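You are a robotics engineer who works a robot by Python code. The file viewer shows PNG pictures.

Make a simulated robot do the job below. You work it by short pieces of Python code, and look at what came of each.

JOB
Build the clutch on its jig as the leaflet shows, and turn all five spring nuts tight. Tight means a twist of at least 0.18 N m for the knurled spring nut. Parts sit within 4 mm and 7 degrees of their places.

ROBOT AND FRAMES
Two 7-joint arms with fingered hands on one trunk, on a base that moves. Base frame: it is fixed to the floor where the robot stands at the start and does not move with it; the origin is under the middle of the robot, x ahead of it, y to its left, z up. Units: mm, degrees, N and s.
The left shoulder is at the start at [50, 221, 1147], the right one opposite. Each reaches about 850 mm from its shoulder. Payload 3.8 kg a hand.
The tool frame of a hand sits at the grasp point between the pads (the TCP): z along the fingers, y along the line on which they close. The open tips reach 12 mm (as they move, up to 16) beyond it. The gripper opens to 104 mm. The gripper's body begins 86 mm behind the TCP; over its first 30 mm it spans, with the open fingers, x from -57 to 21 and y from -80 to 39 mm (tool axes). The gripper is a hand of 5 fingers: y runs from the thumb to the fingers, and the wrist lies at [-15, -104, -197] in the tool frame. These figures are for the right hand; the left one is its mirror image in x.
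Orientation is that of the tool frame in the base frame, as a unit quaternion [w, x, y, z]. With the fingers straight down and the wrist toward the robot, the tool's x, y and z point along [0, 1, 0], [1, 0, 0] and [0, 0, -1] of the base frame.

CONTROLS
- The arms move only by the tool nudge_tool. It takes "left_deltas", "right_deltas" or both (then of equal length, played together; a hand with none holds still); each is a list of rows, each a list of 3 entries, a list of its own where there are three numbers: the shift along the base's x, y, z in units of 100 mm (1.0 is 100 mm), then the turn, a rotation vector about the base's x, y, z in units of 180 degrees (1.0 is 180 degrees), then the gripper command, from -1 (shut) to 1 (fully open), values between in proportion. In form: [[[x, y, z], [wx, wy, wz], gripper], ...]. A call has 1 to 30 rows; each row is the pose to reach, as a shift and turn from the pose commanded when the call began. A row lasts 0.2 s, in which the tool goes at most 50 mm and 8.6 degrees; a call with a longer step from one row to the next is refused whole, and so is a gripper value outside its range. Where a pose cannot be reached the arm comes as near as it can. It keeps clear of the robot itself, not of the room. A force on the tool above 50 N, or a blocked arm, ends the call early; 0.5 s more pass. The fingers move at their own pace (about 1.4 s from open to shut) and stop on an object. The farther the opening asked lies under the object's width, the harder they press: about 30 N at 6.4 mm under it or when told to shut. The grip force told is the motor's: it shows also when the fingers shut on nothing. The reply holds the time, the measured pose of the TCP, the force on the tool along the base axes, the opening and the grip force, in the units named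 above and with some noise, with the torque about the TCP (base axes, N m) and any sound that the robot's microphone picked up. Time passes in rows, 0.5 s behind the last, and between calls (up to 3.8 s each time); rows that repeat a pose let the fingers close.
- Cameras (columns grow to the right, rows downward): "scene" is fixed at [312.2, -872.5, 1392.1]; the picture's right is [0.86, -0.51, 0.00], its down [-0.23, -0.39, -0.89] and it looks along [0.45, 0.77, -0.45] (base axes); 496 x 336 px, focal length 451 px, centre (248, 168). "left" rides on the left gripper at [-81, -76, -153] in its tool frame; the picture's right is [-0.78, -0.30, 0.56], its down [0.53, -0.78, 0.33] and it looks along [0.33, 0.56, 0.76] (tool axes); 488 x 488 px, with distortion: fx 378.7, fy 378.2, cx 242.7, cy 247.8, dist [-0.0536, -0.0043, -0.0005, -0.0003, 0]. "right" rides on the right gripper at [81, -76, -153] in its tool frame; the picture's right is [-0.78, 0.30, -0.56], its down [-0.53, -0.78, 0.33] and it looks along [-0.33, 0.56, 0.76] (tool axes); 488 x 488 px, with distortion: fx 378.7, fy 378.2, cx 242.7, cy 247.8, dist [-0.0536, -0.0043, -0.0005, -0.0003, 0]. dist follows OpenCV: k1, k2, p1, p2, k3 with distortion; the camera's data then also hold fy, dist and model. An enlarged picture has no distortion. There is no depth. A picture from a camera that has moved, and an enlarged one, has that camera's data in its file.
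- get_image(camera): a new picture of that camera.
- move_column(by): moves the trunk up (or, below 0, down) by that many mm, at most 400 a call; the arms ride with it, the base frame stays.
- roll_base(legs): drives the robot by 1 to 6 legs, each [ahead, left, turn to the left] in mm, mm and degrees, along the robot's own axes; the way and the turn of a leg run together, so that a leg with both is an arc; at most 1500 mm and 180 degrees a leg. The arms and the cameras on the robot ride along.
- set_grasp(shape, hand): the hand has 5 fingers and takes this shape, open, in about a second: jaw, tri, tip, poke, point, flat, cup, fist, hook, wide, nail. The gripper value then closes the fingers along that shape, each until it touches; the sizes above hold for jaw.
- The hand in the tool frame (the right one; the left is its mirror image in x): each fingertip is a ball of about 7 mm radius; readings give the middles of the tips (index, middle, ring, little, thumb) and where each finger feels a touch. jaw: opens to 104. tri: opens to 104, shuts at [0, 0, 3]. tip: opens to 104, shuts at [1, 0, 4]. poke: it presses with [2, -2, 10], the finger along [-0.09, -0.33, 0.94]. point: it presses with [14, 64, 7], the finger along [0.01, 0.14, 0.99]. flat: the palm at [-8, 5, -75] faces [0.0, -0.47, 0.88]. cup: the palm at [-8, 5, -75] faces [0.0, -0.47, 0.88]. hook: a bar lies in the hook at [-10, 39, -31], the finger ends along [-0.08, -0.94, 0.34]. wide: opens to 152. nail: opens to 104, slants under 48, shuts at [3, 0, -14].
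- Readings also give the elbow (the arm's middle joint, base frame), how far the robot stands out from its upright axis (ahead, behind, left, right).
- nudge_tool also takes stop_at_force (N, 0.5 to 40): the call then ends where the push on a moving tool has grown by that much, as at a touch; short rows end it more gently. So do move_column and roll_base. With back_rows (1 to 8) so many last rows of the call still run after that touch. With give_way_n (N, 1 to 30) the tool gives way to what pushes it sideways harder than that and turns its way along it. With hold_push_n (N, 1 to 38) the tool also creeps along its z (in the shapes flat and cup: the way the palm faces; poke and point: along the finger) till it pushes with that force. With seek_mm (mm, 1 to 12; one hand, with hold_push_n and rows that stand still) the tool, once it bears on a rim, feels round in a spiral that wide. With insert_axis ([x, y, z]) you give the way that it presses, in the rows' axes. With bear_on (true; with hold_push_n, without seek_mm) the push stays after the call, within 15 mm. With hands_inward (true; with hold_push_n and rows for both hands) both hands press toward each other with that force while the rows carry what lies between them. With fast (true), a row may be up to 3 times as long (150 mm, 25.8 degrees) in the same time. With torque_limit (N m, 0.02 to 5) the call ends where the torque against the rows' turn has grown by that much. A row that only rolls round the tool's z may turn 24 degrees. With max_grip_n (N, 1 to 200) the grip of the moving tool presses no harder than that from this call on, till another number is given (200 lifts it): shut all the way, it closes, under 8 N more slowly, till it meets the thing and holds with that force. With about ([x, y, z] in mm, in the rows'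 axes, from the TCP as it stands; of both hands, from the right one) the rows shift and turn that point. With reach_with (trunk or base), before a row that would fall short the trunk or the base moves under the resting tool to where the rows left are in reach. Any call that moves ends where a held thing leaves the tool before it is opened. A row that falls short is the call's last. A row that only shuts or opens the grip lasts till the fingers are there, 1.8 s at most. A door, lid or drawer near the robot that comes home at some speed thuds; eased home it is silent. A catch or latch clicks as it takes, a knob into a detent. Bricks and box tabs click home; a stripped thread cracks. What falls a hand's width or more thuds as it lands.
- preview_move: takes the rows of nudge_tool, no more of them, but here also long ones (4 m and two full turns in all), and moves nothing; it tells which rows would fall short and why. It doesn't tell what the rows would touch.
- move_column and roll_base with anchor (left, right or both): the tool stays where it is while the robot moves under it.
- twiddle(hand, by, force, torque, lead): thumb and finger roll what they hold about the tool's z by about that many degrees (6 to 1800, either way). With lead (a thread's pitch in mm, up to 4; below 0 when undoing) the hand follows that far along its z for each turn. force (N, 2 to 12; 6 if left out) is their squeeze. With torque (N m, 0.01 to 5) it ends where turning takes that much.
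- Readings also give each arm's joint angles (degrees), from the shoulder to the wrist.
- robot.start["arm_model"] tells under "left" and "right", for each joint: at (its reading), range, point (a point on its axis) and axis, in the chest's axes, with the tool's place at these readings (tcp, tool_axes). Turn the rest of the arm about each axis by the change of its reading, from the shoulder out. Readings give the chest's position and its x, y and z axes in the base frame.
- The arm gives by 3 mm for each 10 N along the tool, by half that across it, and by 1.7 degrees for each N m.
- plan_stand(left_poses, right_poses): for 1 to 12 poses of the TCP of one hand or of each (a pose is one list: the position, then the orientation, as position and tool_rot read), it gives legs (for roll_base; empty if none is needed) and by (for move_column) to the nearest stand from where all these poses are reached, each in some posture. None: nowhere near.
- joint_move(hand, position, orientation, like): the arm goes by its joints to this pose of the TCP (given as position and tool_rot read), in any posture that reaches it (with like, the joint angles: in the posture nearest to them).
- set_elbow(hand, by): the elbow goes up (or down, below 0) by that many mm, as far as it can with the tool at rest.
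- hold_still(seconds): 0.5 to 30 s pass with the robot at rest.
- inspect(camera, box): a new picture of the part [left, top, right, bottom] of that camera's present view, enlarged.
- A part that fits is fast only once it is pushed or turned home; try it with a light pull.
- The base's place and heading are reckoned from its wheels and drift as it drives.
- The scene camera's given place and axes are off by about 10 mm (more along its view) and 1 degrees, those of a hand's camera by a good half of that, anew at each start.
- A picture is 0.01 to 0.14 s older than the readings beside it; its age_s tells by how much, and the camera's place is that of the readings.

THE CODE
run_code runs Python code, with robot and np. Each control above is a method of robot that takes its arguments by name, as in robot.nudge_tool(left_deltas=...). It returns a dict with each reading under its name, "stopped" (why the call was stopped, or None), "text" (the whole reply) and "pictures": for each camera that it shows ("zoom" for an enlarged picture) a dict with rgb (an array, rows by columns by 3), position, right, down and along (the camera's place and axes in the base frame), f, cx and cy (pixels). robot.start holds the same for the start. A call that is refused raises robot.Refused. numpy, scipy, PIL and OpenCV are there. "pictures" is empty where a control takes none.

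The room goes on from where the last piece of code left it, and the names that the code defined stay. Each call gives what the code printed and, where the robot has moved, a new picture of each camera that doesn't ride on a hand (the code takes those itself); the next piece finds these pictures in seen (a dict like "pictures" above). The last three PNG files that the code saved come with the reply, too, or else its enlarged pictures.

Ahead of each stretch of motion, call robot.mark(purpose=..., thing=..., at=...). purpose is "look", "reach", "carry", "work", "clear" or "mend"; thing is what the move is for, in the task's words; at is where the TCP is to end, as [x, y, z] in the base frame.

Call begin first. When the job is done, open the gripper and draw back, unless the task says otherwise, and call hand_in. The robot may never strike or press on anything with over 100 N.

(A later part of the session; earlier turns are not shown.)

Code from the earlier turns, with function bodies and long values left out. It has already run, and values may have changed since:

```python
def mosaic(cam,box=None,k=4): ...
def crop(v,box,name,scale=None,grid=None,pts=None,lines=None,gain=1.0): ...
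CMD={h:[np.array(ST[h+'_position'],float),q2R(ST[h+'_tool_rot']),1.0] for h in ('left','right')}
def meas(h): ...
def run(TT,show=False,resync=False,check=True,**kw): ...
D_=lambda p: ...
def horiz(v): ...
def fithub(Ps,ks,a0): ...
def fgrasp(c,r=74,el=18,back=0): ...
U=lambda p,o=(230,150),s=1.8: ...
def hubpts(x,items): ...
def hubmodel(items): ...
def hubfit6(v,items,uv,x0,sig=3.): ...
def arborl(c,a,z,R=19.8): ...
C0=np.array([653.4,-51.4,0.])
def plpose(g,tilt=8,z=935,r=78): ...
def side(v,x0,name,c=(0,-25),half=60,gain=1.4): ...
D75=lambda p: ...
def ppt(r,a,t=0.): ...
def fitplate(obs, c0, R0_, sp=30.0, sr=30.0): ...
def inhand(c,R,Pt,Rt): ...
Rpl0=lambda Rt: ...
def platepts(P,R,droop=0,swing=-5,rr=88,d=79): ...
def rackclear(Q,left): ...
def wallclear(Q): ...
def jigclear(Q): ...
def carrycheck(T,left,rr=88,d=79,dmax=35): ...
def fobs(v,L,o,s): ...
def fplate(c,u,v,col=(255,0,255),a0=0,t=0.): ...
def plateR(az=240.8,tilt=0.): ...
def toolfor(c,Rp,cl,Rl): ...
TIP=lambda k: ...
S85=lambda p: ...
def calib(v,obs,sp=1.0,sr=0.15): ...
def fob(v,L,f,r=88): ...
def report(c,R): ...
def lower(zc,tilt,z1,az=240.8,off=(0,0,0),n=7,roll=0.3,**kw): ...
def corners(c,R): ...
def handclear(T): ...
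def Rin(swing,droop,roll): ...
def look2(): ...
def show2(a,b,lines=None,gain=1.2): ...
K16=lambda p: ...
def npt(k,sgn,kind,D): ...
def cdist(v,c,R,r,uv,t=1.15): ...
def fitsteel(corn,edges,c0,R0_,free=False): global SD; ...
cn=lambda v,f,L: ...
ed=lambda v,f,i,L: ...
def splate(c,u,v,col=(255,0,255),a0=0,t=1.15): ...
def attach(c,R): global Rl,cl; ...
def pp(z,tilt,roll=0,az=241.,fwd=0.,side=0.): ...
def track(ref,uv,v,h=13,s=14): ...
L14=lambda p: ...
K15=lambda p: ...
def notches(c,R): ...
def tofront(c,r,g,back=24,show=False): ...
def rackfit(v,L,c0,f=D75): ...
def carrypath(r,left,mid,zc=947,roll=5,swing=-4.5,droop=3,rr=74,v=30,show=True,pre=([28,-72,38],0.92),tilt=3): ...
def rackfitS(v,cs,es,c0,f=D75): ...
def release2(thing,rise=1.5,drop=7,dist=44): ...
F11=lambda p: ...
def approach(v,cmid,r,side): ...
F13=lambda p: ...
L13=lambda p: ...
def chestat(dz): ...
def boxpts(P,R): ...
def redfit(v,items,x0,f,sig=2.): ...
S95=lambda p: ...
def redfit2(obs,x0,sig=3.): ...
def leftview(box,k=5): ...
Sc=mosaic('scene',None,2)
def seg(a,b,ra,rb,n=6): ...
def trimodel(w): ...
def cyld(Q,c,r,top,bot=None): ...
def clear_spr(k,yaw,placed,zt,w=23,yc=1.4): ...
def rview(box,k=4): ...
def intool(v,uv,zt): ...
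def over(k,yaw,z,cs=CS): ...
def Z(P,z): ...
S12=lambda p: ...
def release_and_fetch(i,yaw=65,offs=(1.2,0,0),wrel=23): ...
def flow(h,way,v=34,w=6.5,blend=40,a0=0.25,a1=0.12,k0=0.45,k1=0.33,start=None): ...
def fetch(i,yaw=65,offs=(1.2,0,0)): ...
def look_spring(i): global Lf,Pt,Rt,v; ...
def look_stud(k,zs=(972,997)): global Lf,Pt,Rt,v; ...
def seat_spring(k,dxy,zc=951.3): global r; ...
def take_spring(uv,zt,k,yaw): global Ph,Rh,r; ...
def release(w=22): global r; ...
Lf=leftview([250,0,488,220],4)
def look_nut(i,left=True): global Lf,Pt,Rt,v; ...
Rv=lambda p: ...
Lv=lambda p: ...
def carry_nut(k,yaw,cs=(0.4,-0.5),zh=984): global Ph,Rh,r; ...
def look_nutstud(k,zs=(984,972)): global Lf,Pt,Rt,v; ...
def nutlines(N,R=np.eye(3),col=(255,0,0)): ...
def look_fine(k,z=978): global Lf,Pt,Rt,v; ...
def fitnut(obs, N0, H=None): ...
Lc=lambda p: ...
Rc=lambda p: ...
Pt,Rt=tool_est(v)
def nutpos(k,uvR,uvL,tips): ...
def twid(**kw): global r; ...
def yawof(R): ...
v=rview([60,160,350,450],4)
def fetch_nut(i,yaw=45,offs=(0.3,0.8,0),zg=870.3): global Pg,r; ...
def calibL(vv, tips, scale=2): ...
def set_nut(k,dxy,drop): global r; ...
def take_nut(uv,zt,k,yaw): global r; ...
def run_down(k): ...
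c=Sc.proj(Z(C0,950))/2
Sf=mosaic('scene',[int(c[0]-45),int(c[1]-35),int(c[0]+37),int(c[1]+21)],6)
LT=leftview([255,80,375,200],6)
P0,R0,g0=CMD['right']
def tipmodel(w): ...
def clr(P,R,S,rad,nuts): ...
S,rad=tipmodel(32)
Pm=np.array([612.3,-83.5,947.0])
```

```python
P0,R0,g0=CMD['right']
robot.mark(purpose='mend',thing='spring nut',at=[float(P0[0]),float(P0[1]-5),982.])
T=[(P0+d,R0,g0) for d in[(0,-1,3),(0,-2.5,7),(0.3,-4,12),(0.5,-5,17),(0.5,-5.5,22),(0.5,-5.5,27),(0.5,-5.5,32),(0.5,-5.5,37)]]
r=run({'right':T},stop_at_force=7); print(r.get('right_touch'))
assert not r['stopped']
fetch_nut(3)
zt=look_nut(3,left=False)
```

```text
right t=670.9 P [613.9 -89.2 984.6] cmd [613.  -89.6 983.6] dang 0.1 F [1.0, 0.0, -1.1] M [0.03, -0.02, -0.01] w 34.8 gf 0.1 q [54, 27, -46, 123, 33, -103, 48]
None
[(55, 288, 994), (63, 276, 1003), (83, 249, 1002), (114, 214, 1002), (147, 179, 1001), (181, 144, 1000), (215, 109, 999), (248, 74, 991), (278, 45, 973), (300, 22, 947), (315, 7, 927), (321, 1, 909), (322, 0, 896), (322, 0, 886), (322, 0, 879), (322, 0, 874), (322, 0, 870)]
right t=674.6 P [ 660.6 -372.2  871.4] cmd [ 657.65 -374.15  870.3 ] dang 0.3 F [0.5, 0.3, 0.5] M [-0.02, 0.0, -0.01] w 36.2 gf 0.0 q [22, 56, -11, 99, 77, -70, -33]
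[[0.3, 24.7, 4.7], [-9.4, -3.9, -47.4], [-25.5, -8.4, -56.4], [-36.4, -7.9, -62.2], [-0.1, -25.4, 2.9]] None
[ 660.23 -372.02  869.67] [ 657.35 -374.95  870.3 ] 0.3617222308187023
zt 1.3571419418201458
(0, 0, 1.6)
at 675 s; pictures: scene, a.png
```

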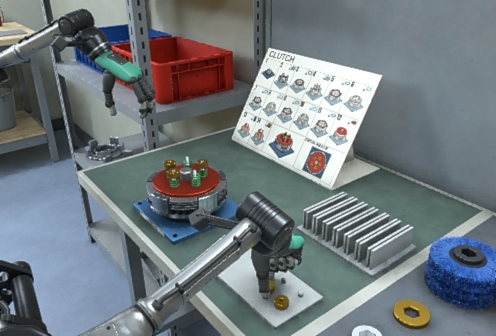

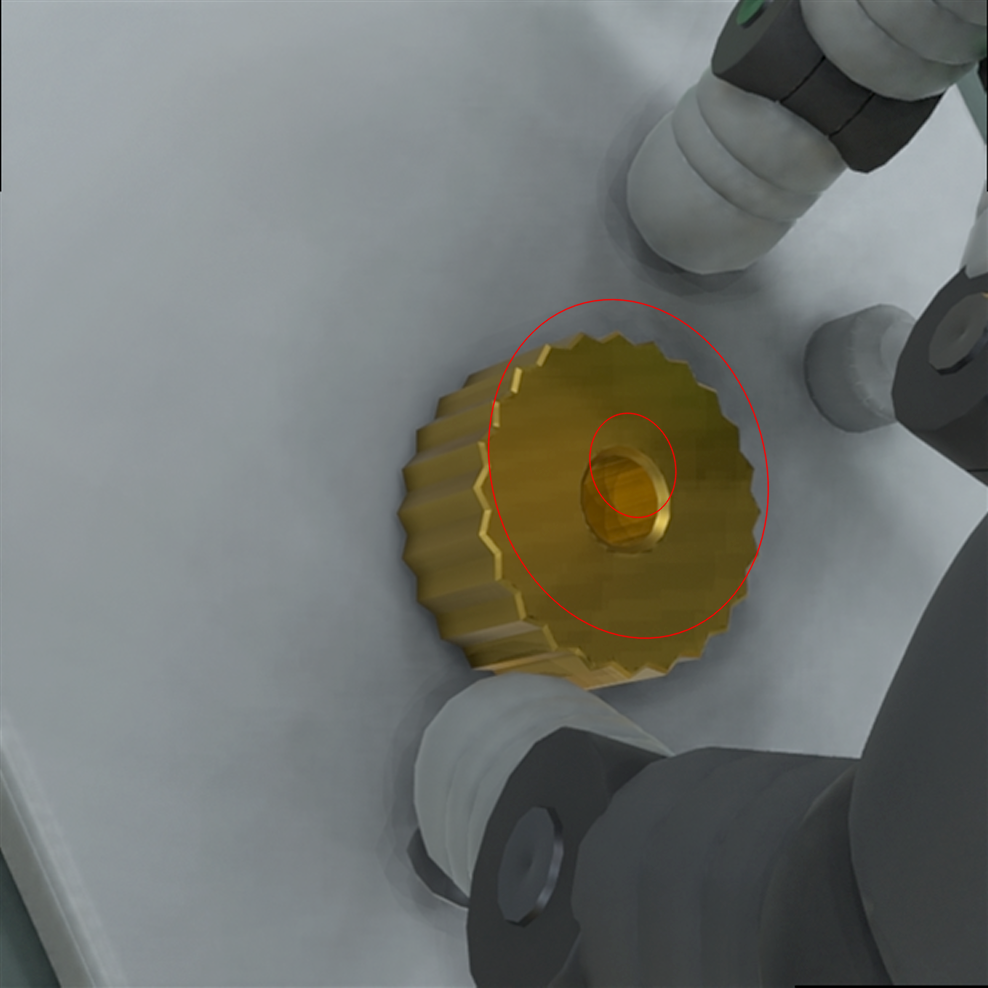

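```python
CMD['right'][0]=CMD['right'][0]+np.array([2.2,1.8,0.0])
take_nut((627,500),zt,0,61)
LT=leftview([255,80,375,200],6)
print(crop(LT,[0,0,LT.img.shape[1],LT.img.shape[0]],'c.png',scale=1.35,gain=1.2,pts=[TIP(j) for j in range(5)]))
```

```text
shift [-2.58 -2.1  -1.06]
  > right_mean force: [0.1, -0.12, 0.75]
  > right_touch: [[1.1, 12.8, 4.5], -, -, -, [-0.8, -12.8, 2.7]]
right t=676.2 P [ 656.6 -374.6  872.2] cmd [ 657.27 -374.45  869.24] dang 0.3 F [0.2, 0.2, 1.5] M [0.01, -0.05, -0.03] w 22.5 gf 8.4 q [21, 56, -10, 99, 78, -70, -33]
[[0.9, 17.2, 3.7], [-9.2, -3.8, -57.4], [-24.1, -5.9, -63.7], [-36.2, -5.9, -69.3], [0.0, -18.0, 3.0]] [[1.1, 12.8, 4.5], None, None, None, [-0.8, -12.8, 2.7]]
[(323, 874), (323, 882), (322, 895), (317, 914), (298, 934), (276, 952), (253, 970), (230, 986), (203, 996), (175, 1000), (146, 1000), (117, 1000), (89, 1000), (61, 1000), (34, 1000), (16, 1000), (21, 1000), (30, 997), (34, 991), (37, 987)]
  > right_touch: [[1.3, 12.7, 4.4], -, -, -, [1.5, -13.0, 2.3]]
right t=680.6 P [670.6 -20.  987.8] cmd [670.82 -18.74 987.  ] dang 0.2 F [-0.5, -0.2, 0.3] M [0.02, 0.01, 0.01] w 22.0 gf 7.9 q [61, 18, -44, 97, 58, -85, -5]
[[0.9, 17.2, 3.7], [-9.3, -2.0, -58.5], [-24.6, -4.2, -65.9], [-37.1, -6.2, -70.9], [0.5, -18.3, 2.7]] [[1.3, 12.7, 4.4], None, None, None, [1.5, -13.0, 2.3]]
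[669.   -19.45 985.9 ] [670.82 -18.74 987.  ] 0.28897353203870546
(0, 0, 1.0)
(0, 0, 2)
(0, 0, 1.35)
at 681 s; pictures: scene, a.png, b.png, c.png
```

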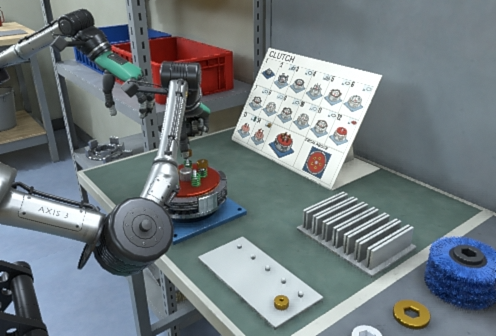

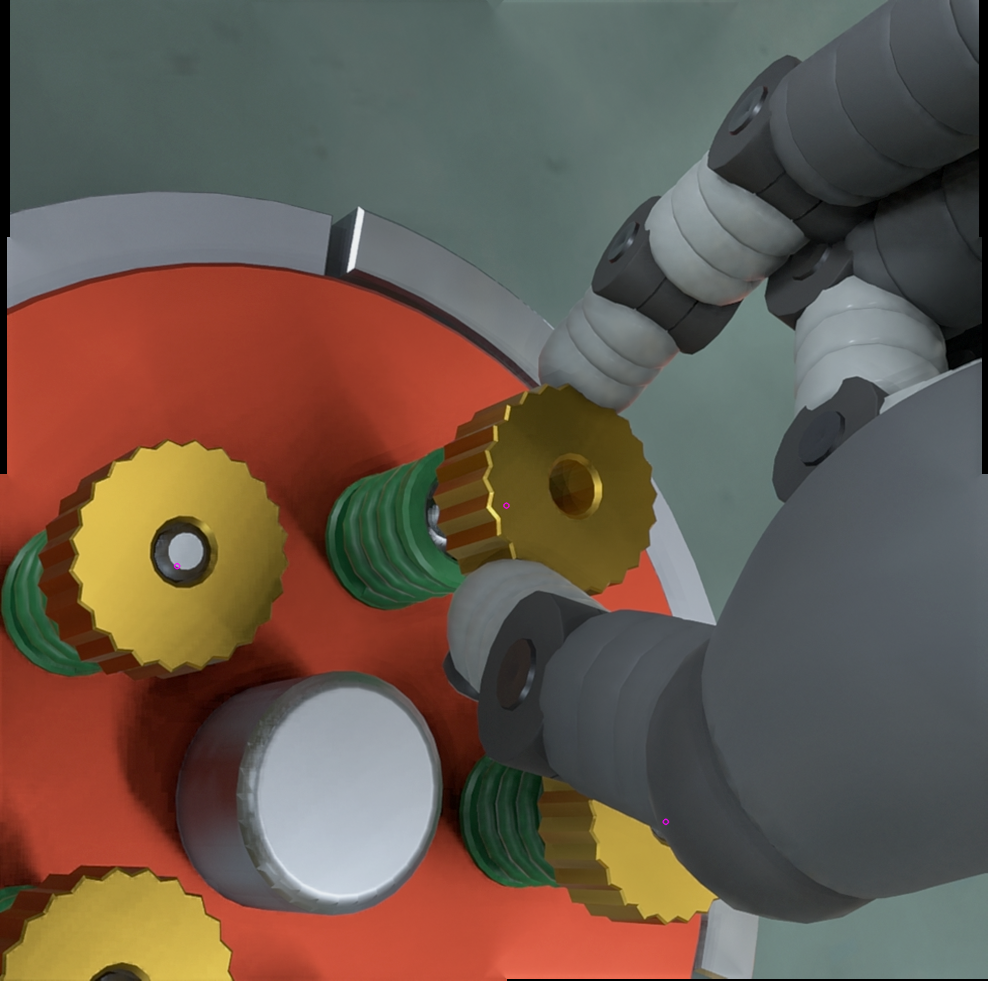

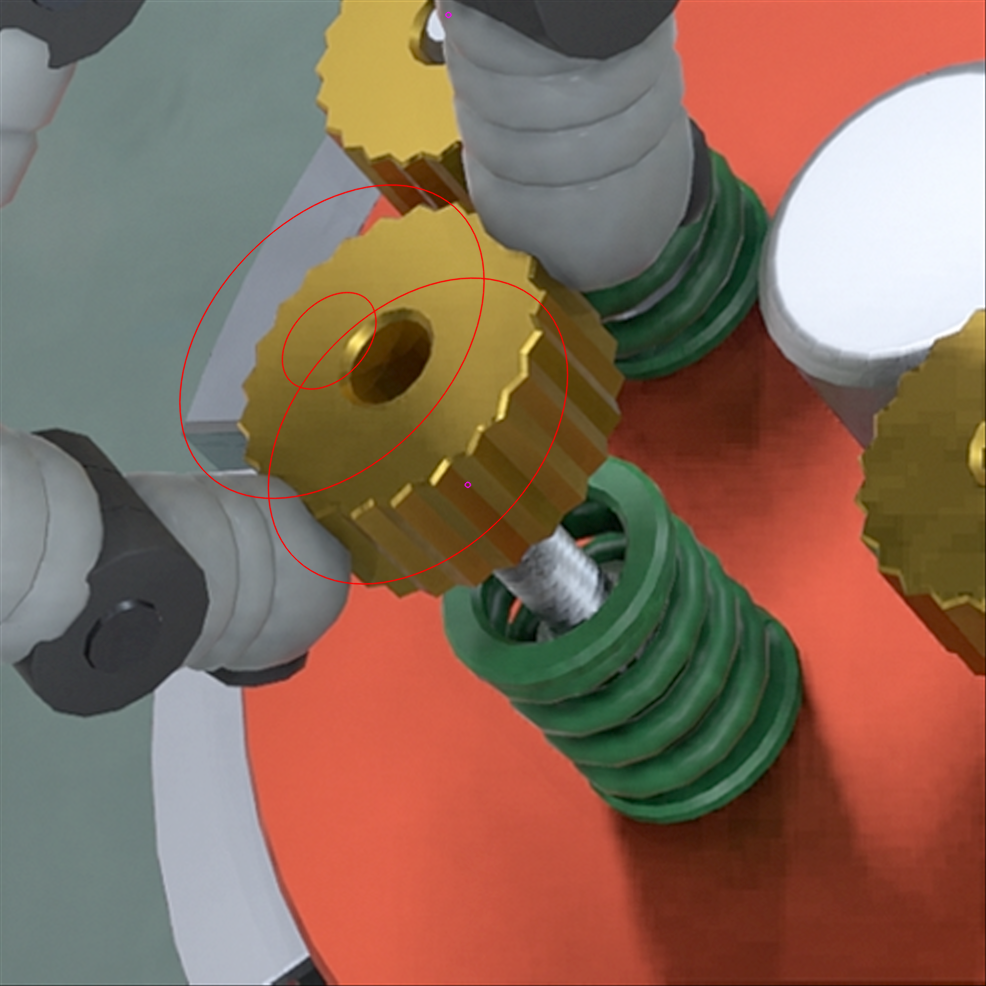

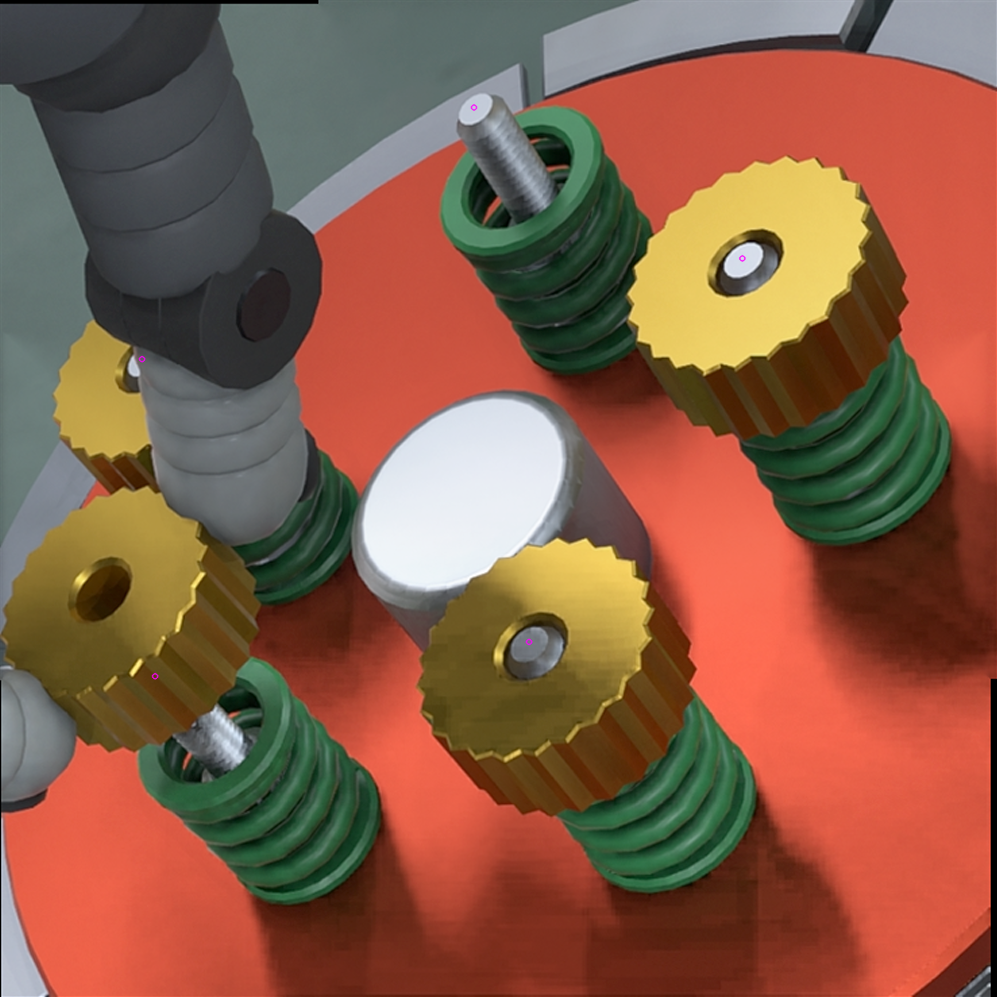

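```python
v2=rview([100,280,330,488],4)
print(crop(v2,[0,0,v2.img.shape[1],v2.img.shape[0]],'a.png',scale=1.0,gain=1.2,pts=[TIP(j) for j in range(5)]))
print(v2.cx-v.cx,v2.cy-v.cy)
```

```text
(0, 0, 1.0)
50.45460699856778 -322.01263322975774
at 681 s; pictures: a.png
```

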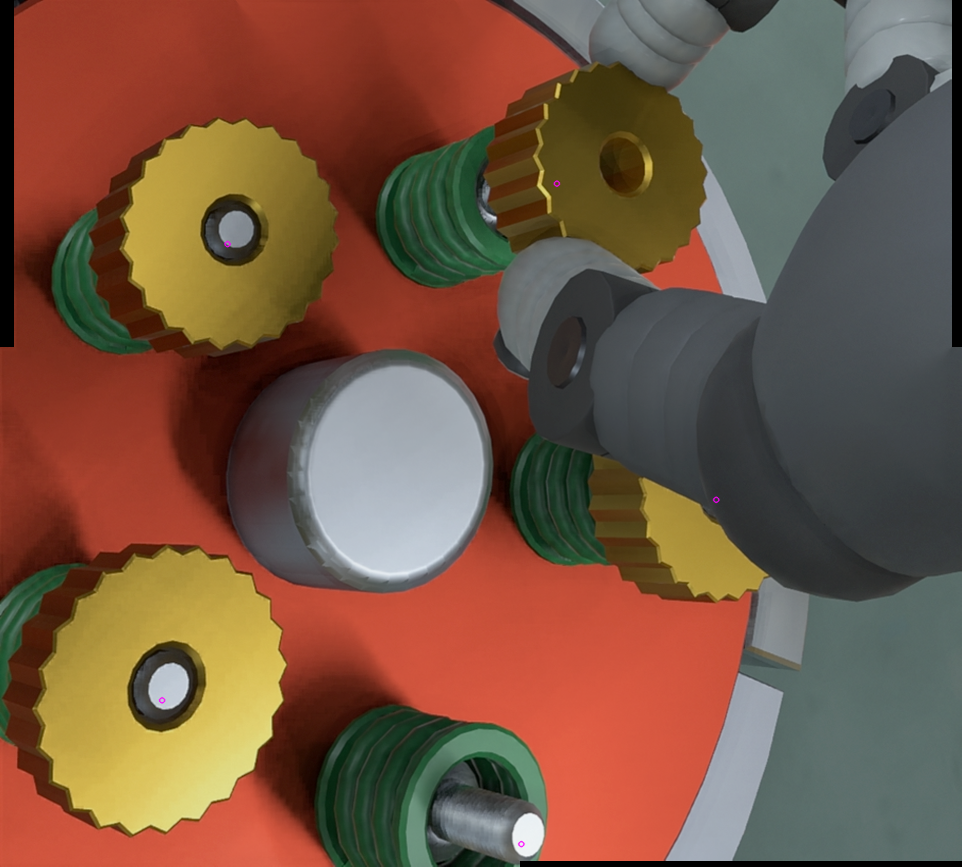

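```python
calib(LT,[(TIP(j),np.array(p)/1.35) for j,p in[(0,(156,680)),(1,(531,644)),(2,(743,260)),(3,(475,109))]],sp=2,sr=0.2)
Lf.d=LT.d.copy(); DL=LT.d.copy()
o=np.array([50.45,-322.0])
N=nutpos(0,(576,486),(387,356),[(1,np.array((236,229))-o),(2,np.array((168,686))-o),(3,np.array((528,835))-o)])
d=(N-TIP(0))[:2]; assert np.abs(d).max()<4 and N[2]>979.3
set_nut(0,-d*1.1,N[2]-971.6)
```

```text
cam [-0.79 -1.47 -2.06 -0.01  0.09  0.12] [0.07 0.01 0.06 0.13]
cam [-0.11 -1.32 -1.84 -0.07  0.02  0.24] [0.12 0.08 0.12]
nut off [-1.51 -1.75] top 982.84 [0.04 0.04] tool [668.73 -20.53 984.  ] in tool [-1.09  1.3   1.16]
  > right_touch: [[1.5, 12.0, 4.6], -, -, -, [1.2, -12.7, 2.9]]
  > stopped in row 15 (right hand): the force on the tool changed by as much as was asked; the commanded pose now lies on the row's line, as far along as the tool got
STOPPED: stopped in row 15 (right hand): the force on the tool changed by as much as was asked; the commanded pose now lies on the row's line, as far along as the tool got
right t=684.5 P [671.7 -18.4 975.5] cmd [671.7 -18.4 975.5] dang 0.0 F [-0.7, -0.3, 1.2] M [0.01, 0.02, 0.01] w 23.0 gf 8.0 q [60, 18, -45, 96, 58, -83, -5]
[[0.9, 17.2, 3.7], [-9.3, -2.0, -58.5], [-24.6, -4.2, -65.9], [-37.1, -6.2, -70.9], [1.2, -18.7, 3.6]] [[1.5, 12.0, 4.6], None, None, None, [1.2, -12.7, 2.9]]
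[671.94 -17.1  975.01] 0.3314368404650841
(0, 0, 1.0)
(0, 0, 2)
at 684 s; pictures: scene, a.png, b.png
```

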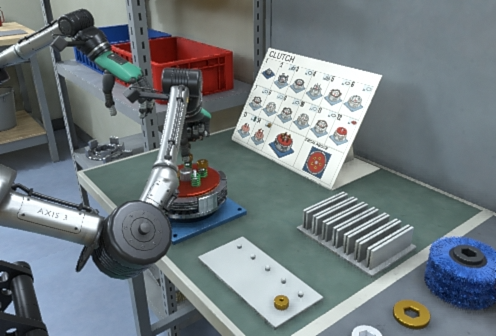

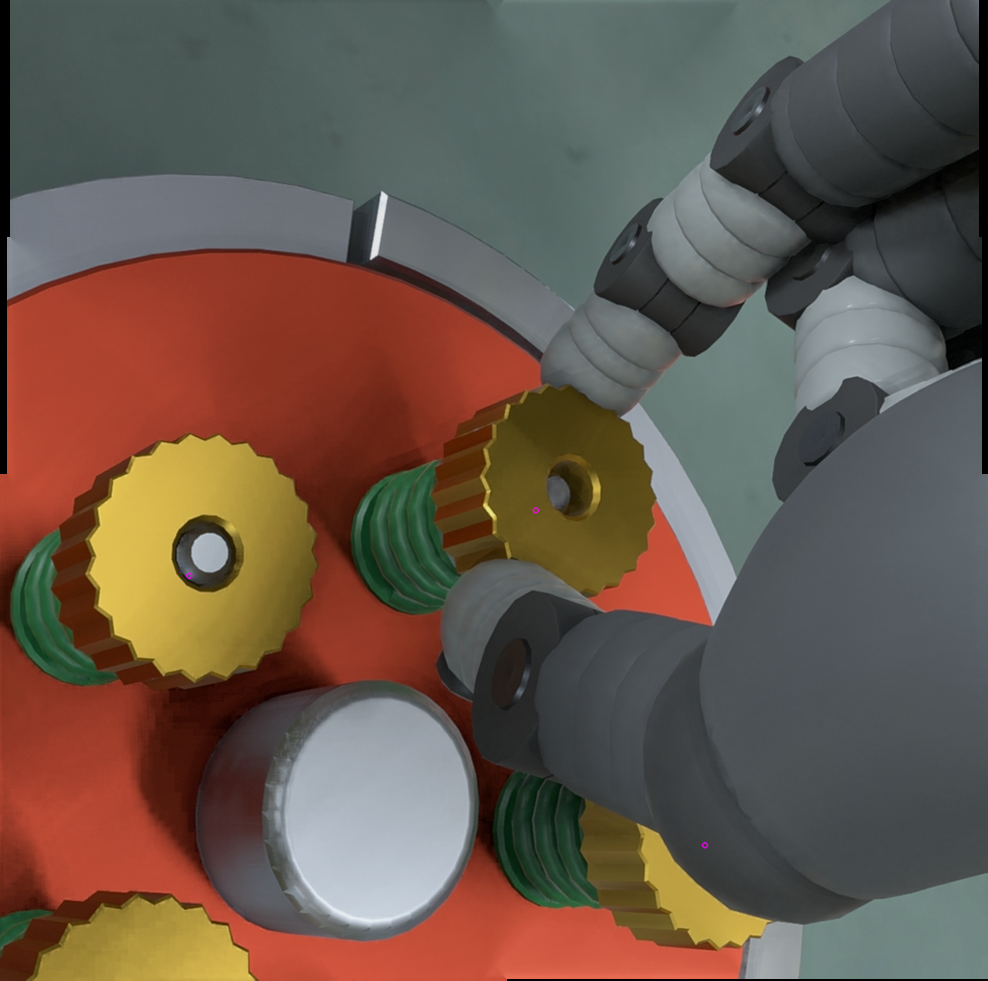

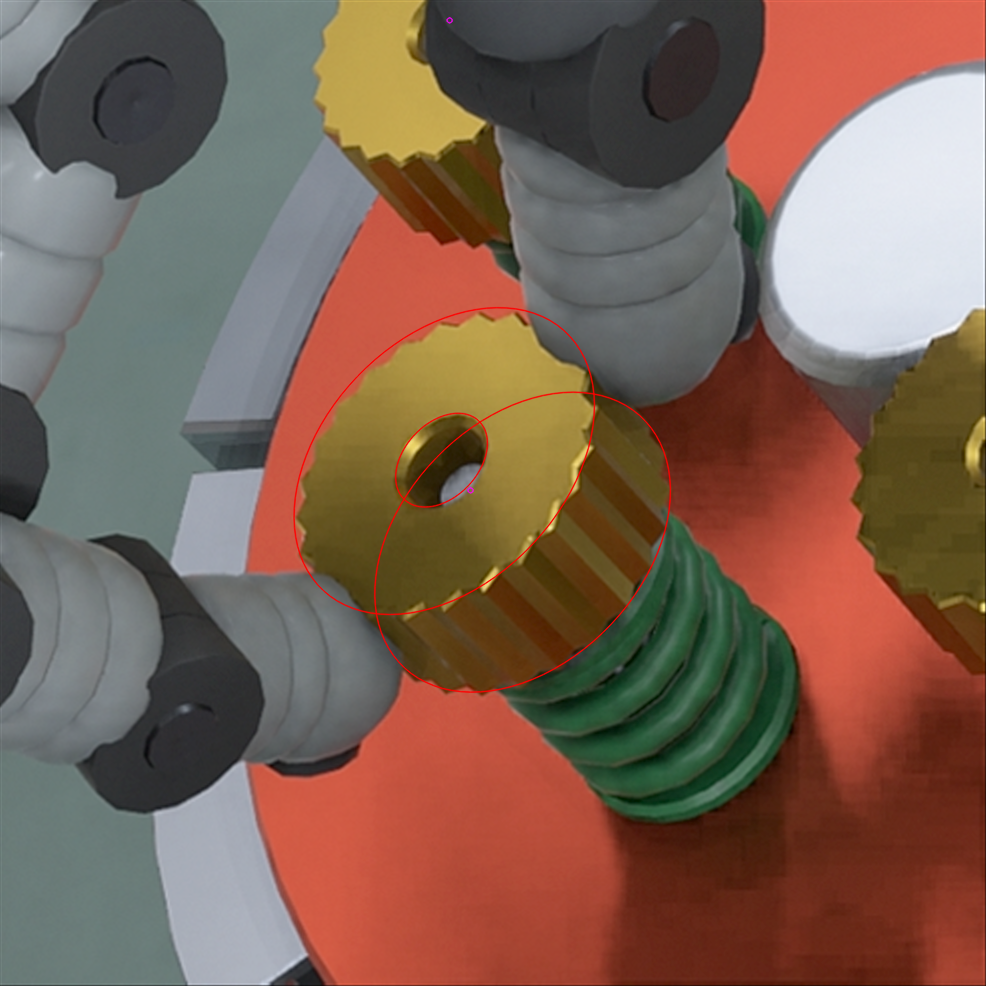

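```python
robot.mark(purpose='work',thing='spring nut',at=[float(TIP(0)[0]),float(TIP(0)[1]),968.])
twid(by=1300,force=8,torque=0.09,lead=2.1)
look_fine(0,967.0)
```

```text
> fingers rolled: 1110.0
  > strokes: 25
right t=734.1 P [672.7 -17.5 968.7] cmd [672.7 -17.5 968.7] dang 0.0 F [-0.8, 0.7, 0.6] M [0.0, 0.0, 0.0] w 31.9 gf 0.1 q [60, 18, -45, 96, 57, -82, -6]
the twist at the wrist rose to the torque asked for [[-0.4, 21.9, 3.8], [-8.2, -2.2, -51.2], [-24.6, -5.8, -59.6], [-36.2, -6.5, -64.5], [1.6, -22.8, 1.7]]
[671.17 -17.86 967.6 ] 0.1465450421902064
(0, 0, 1.0)
(0, 0, 2)
at 734 s; pictures: scene, a.png, b.png
```

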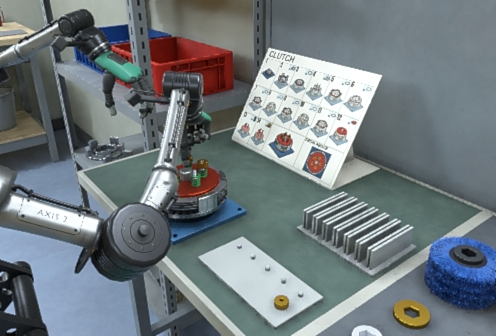

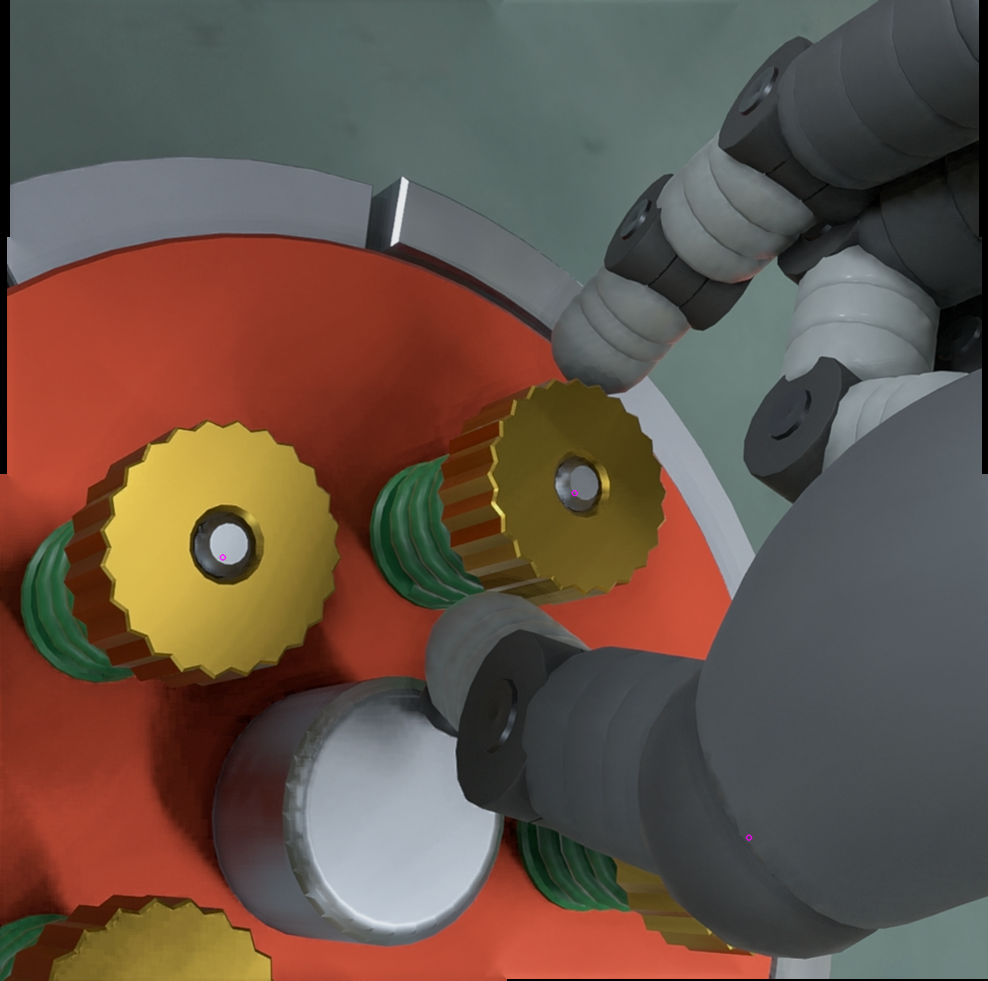

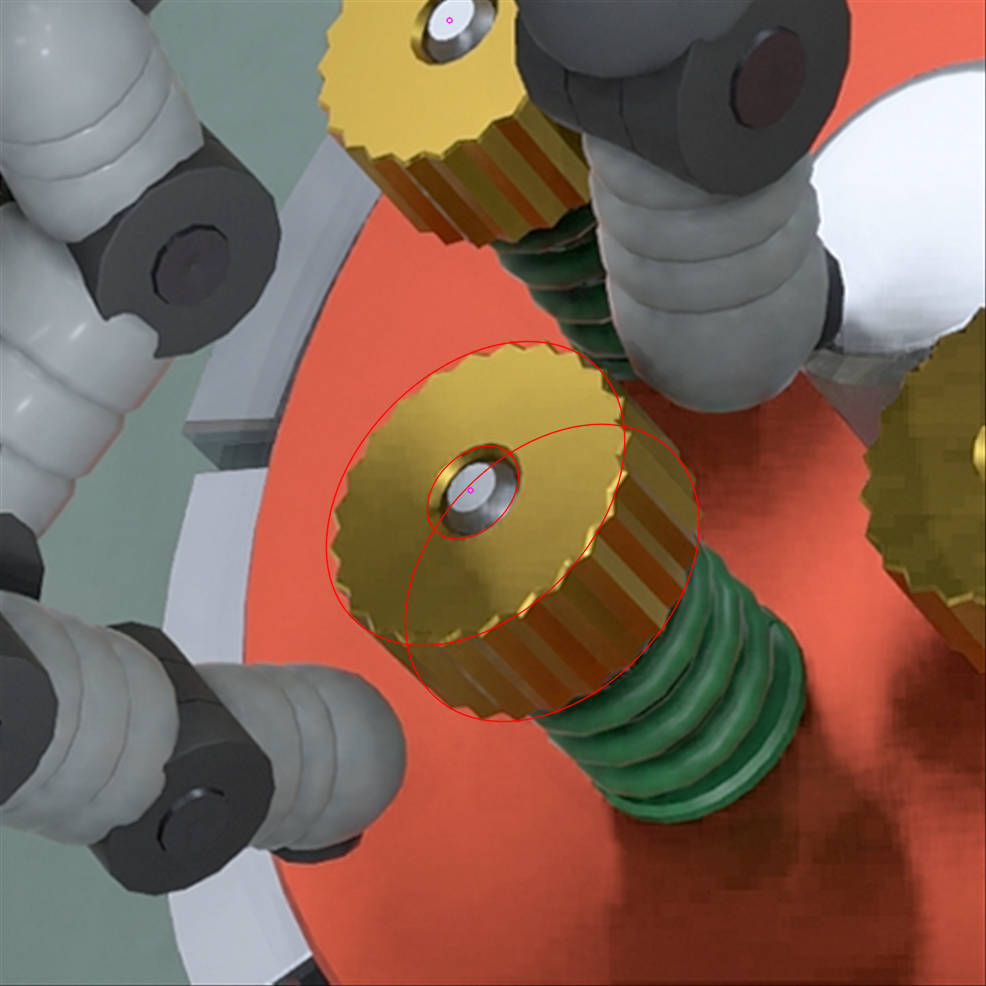

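```python
CMD['right'][0]=(CMD['right'][0]+Pt)/2
robot.mark(purpose='clear',thing='spring nut',at=[float(CMD['right'][0][0]),float(CMD['right'][0][1]),1000.])
fetch_nut(4,yaw=62,offs=(0.3,0.3,0))
zt=look_nut(4,left=False)
```

```text
[(38, 401, 979), (36, 399, 996), (18, 373, 1003), (33, 338, 1002), (66, 302, 1002), (101, 266, 1001), (137, 230, 1000), (172, 194, 1000), (208, 158, 999), (244, 122, 997), (278, 88, 988), (309, 57, 970), (336, 30, 947), (356, 10, 928), (365, 1, 911), (367, 0, 897), (367, 0, 886), (367, 0, 879), (367, 0, 874), (367, 0, 870)]
right t=738.4 P [ 656.1 -416.7  872.3] cmd [ 656.53 -418.46  870.3 ] dang 0.5 F [-0.1, 0.2, 0.3] M [-0.02, 0.05, 0.0] w 33.6 gf 0.1 q [29, 55, -11, 85, 88, -82, -59]
[[-0.2, 23.9, 4.5], [-9.0, -3.5, -46.7], [-25.4, -8.4, -55.2], [-36.0, -7.8, -62.1], [-0.1, -25.7, 3.0]] None
[ 655.39 -418.37  870.11] [ 656.23 -418.76  870.3 ] 0.48352232242776305
zt 1.8042265019788601
(0, 0, 1.6)
at 738 s; pictures: scene, a.png
```

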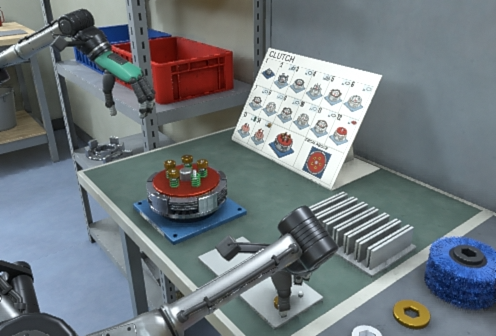

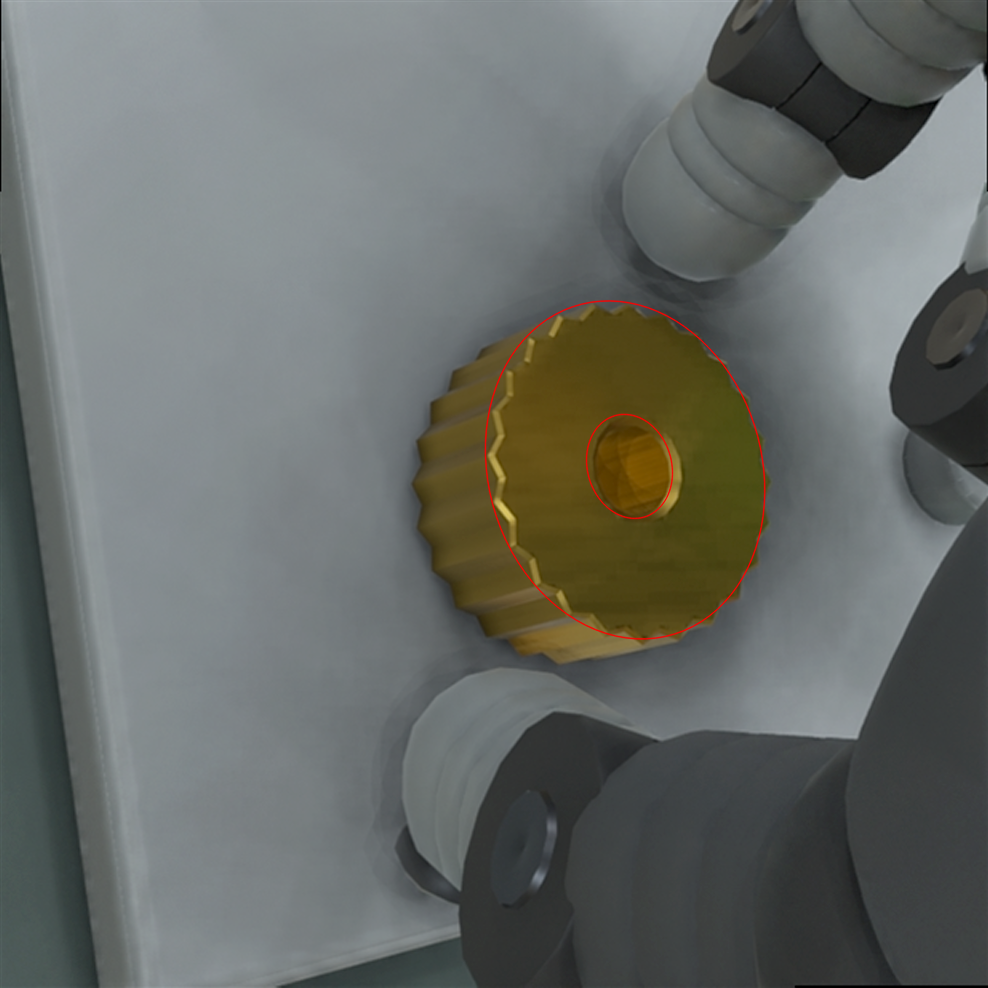

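```python
take_nut((638,469),1.5,3,95)
LT=leftview([255,70,375,190],6)
print(crop(LT,[0,0,LT.img.shape[1],LT.img.shape[0]],'c.png',scale=1.35,gain=1.2,pts=[TIP(j) for j in range(5)]))
```

```text
shift [-0.48 -0.47 -1.2 ]
  > right_mean force: [-0.13, -0.09, 1.0]
  > right_touch: [[1.0, 13.0, 2.9], -, -, -, [0.0, -13.1, 3.3]]
right t=739.8 P [ 654.5 -418.   870.3] cmd [ 656.05 -418.93  869.1 ] dang 0.5 F [0.7, -0.2, 0.2] M [-0.02, -0.02, 0.0] w 25.3 gf 8.0 q [28, 55, -10, 85, 88, -81, -60]
[[0.5, 17.9, 2.2], [-8.0, -3.0, -55.5], [-24.9, -7.5, -63.0], [-36.3, -7.4, -69.1], [-0.2, -17.8, 1.9]] [[1.0, 13.0, 2.9], None, None, None, [0.0, -13.1, 3.3]]
[(367, 874), (367, 882), (367, 895), (362, 914), (343, 935), (321, 954), (299, 973), (275, 988), (248, 997), (219, 1000), (190, 1000), (161, 1000), (132, 1000), (103, 1000), (76, 1000), (57, 1000), (46, 997), (41, 991), (38, 987)]
  > right_touch: [[0.7, 12.9, 4.1], -, -, -, [0.9, -12.6, 2.9]]
right t=744.0 P [657.3 -89.  987.3] cmd [657.52 -90.17 987.  ] dang 0.3 F [-1.0, 0.4, -0.7] M [-0.01, 0.0, -0.02] w 23.1 gf 7.6 q [62, 22, -38, 88, 81, -96, -45]
[[-0.8, 17.0, 4.2], [-8.0, -1.8, -59.3], [-25.1, -4.3, -65.6], [-37.5, -5.6, -70.0], [0.8, -17.5, 2.8]] [[0.7, 12.9, 4.1], None, None, None, [0.9, -12.6, 2.9]]
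[658.45 -90.07 985.77] [657.52 -90.17 987.  ] 0.3162505790402136
(0, 0, 1.0)
(0, 0, 2)
(0, 0, 1.35)
at 744 s; pictures: scene, a.png, b.png, c.png
```

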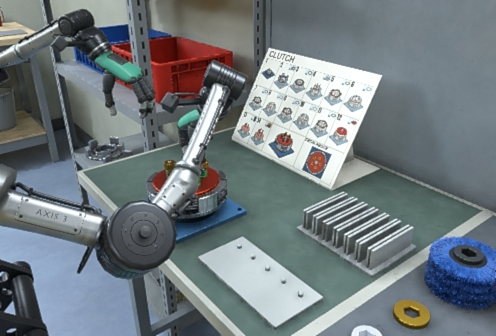

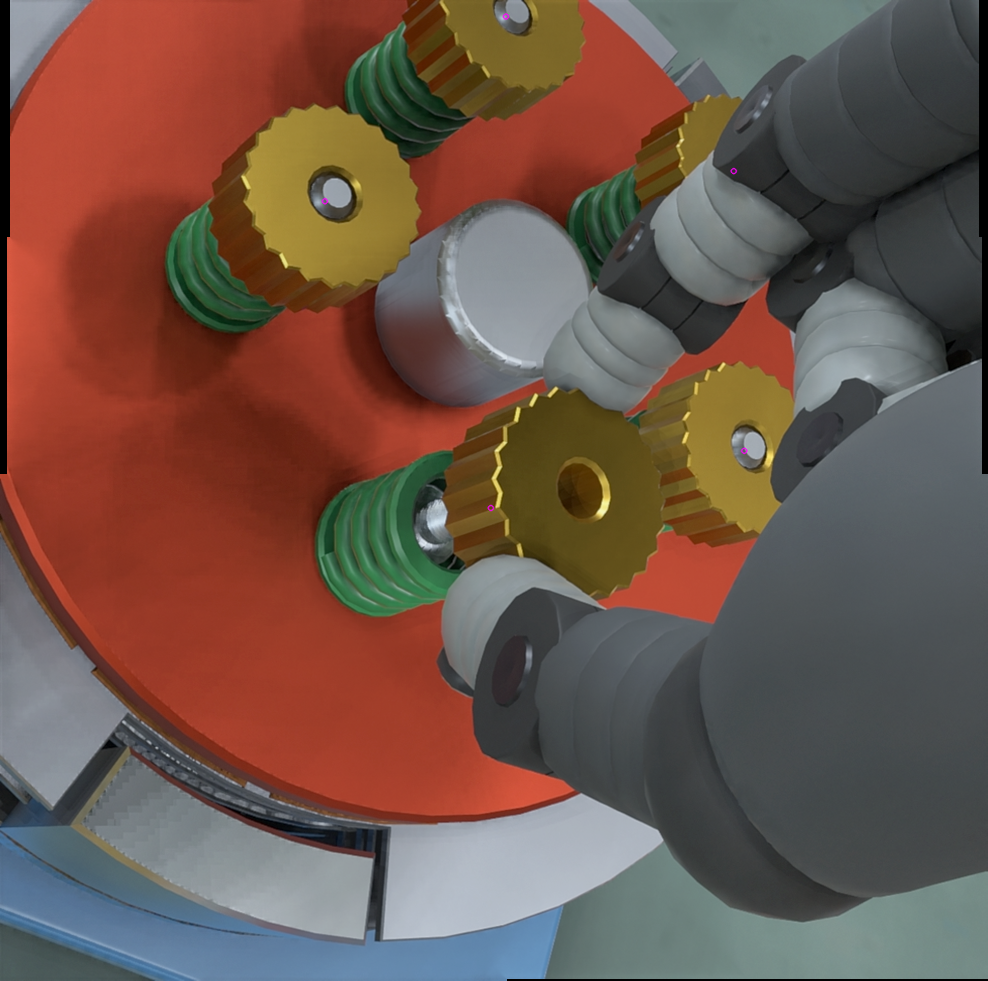

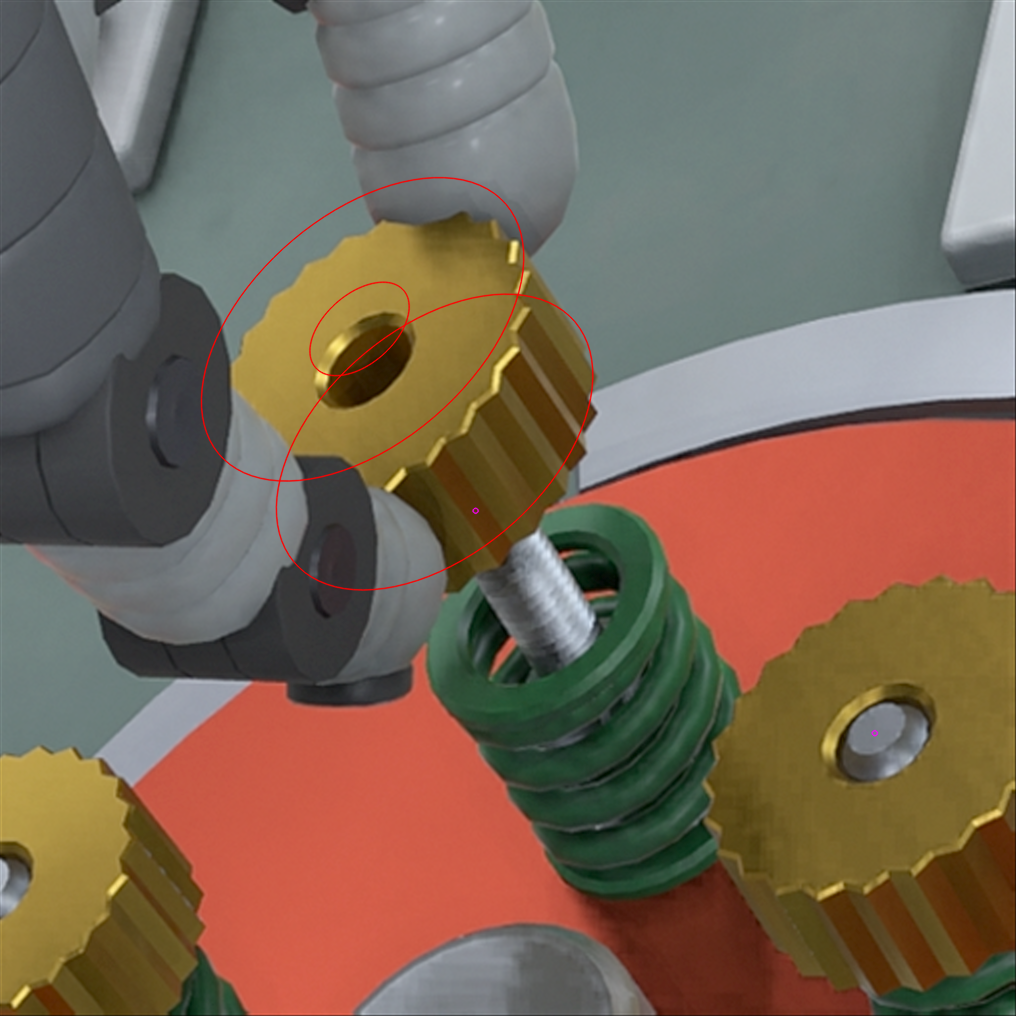

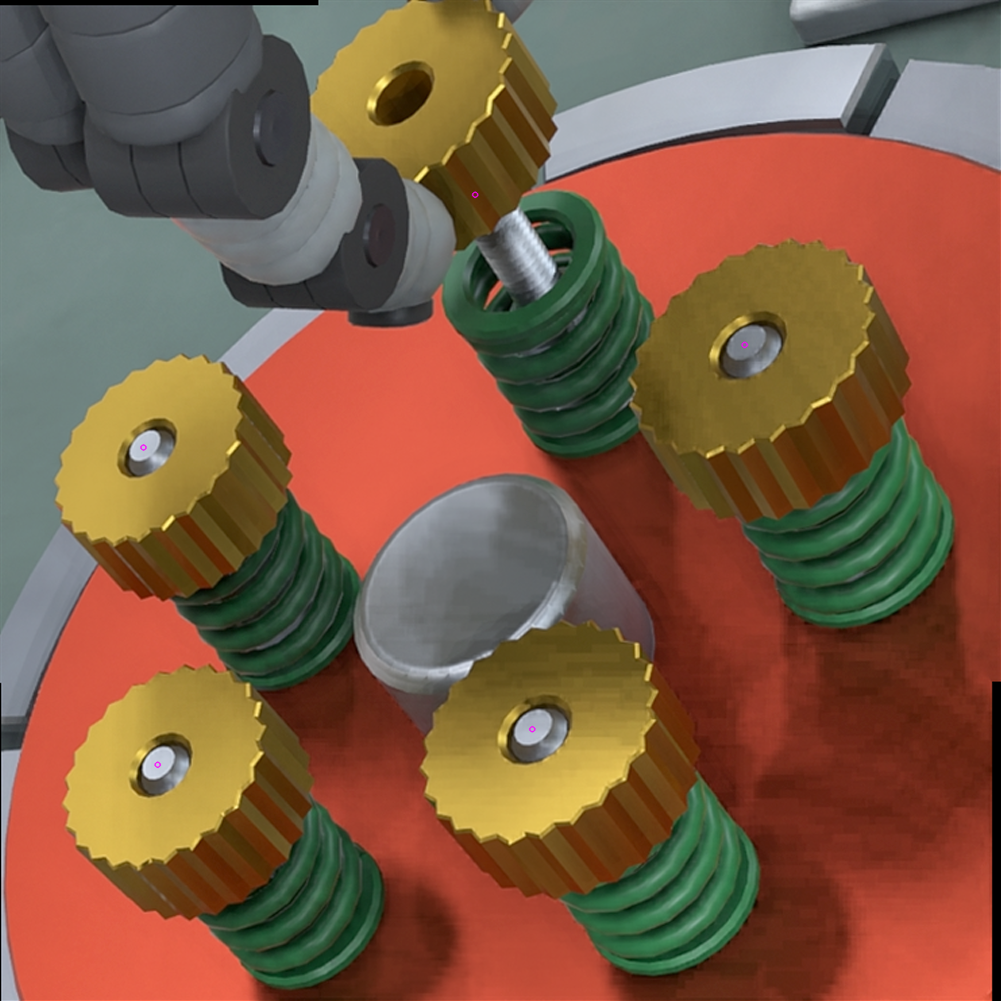

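```python
calib(LT,[(TIP(j),np.array(p)/1.35) for j,p in[(0,(158,763)),(1,(534,727)),(2,(746,342)),(4,(145,446))]],sp=2,sr=0.2)
Lf.d=LT.d.copy(); DL=LT.d.copy()
N=nutpos(3,(584,489),(364,360),[(1,(519,13)),(2,(337,193)),(4,(755,445))])
print(crop(v,[400,350,700,620],'a.png',scale=3.3,gain=1.5,lines=nutlines(N),pts=[TIP(3)]))
print(crop(Lf,[90,80,350,370],'b.png',scale=3.4,gain=1.4,lines=nutlines(N)+[(np.array([TIP(3),Z(TIP(3),950)]),(0,255,255))],pts=[TIP(3)]))
```

```text
cam [-0.54 -1.01 -2.12 -0.02  0.07  0.04] [0.11 0.03 0.04 0.07]
cam [-0.51 -1.53 -0.58 -0.06  0.05  0.17] [0.28 0.26 0.04]
nut off [ 1.87 -0.4 ] top 983.29 [0.09 0.09] tool [657.57 -91.53 985.05] in tool [-2.51  1.8   1.74]
(400, 350, 3.3)
(90, 80, 3.4)
at 744 s; pictures: a.png, b.png
```

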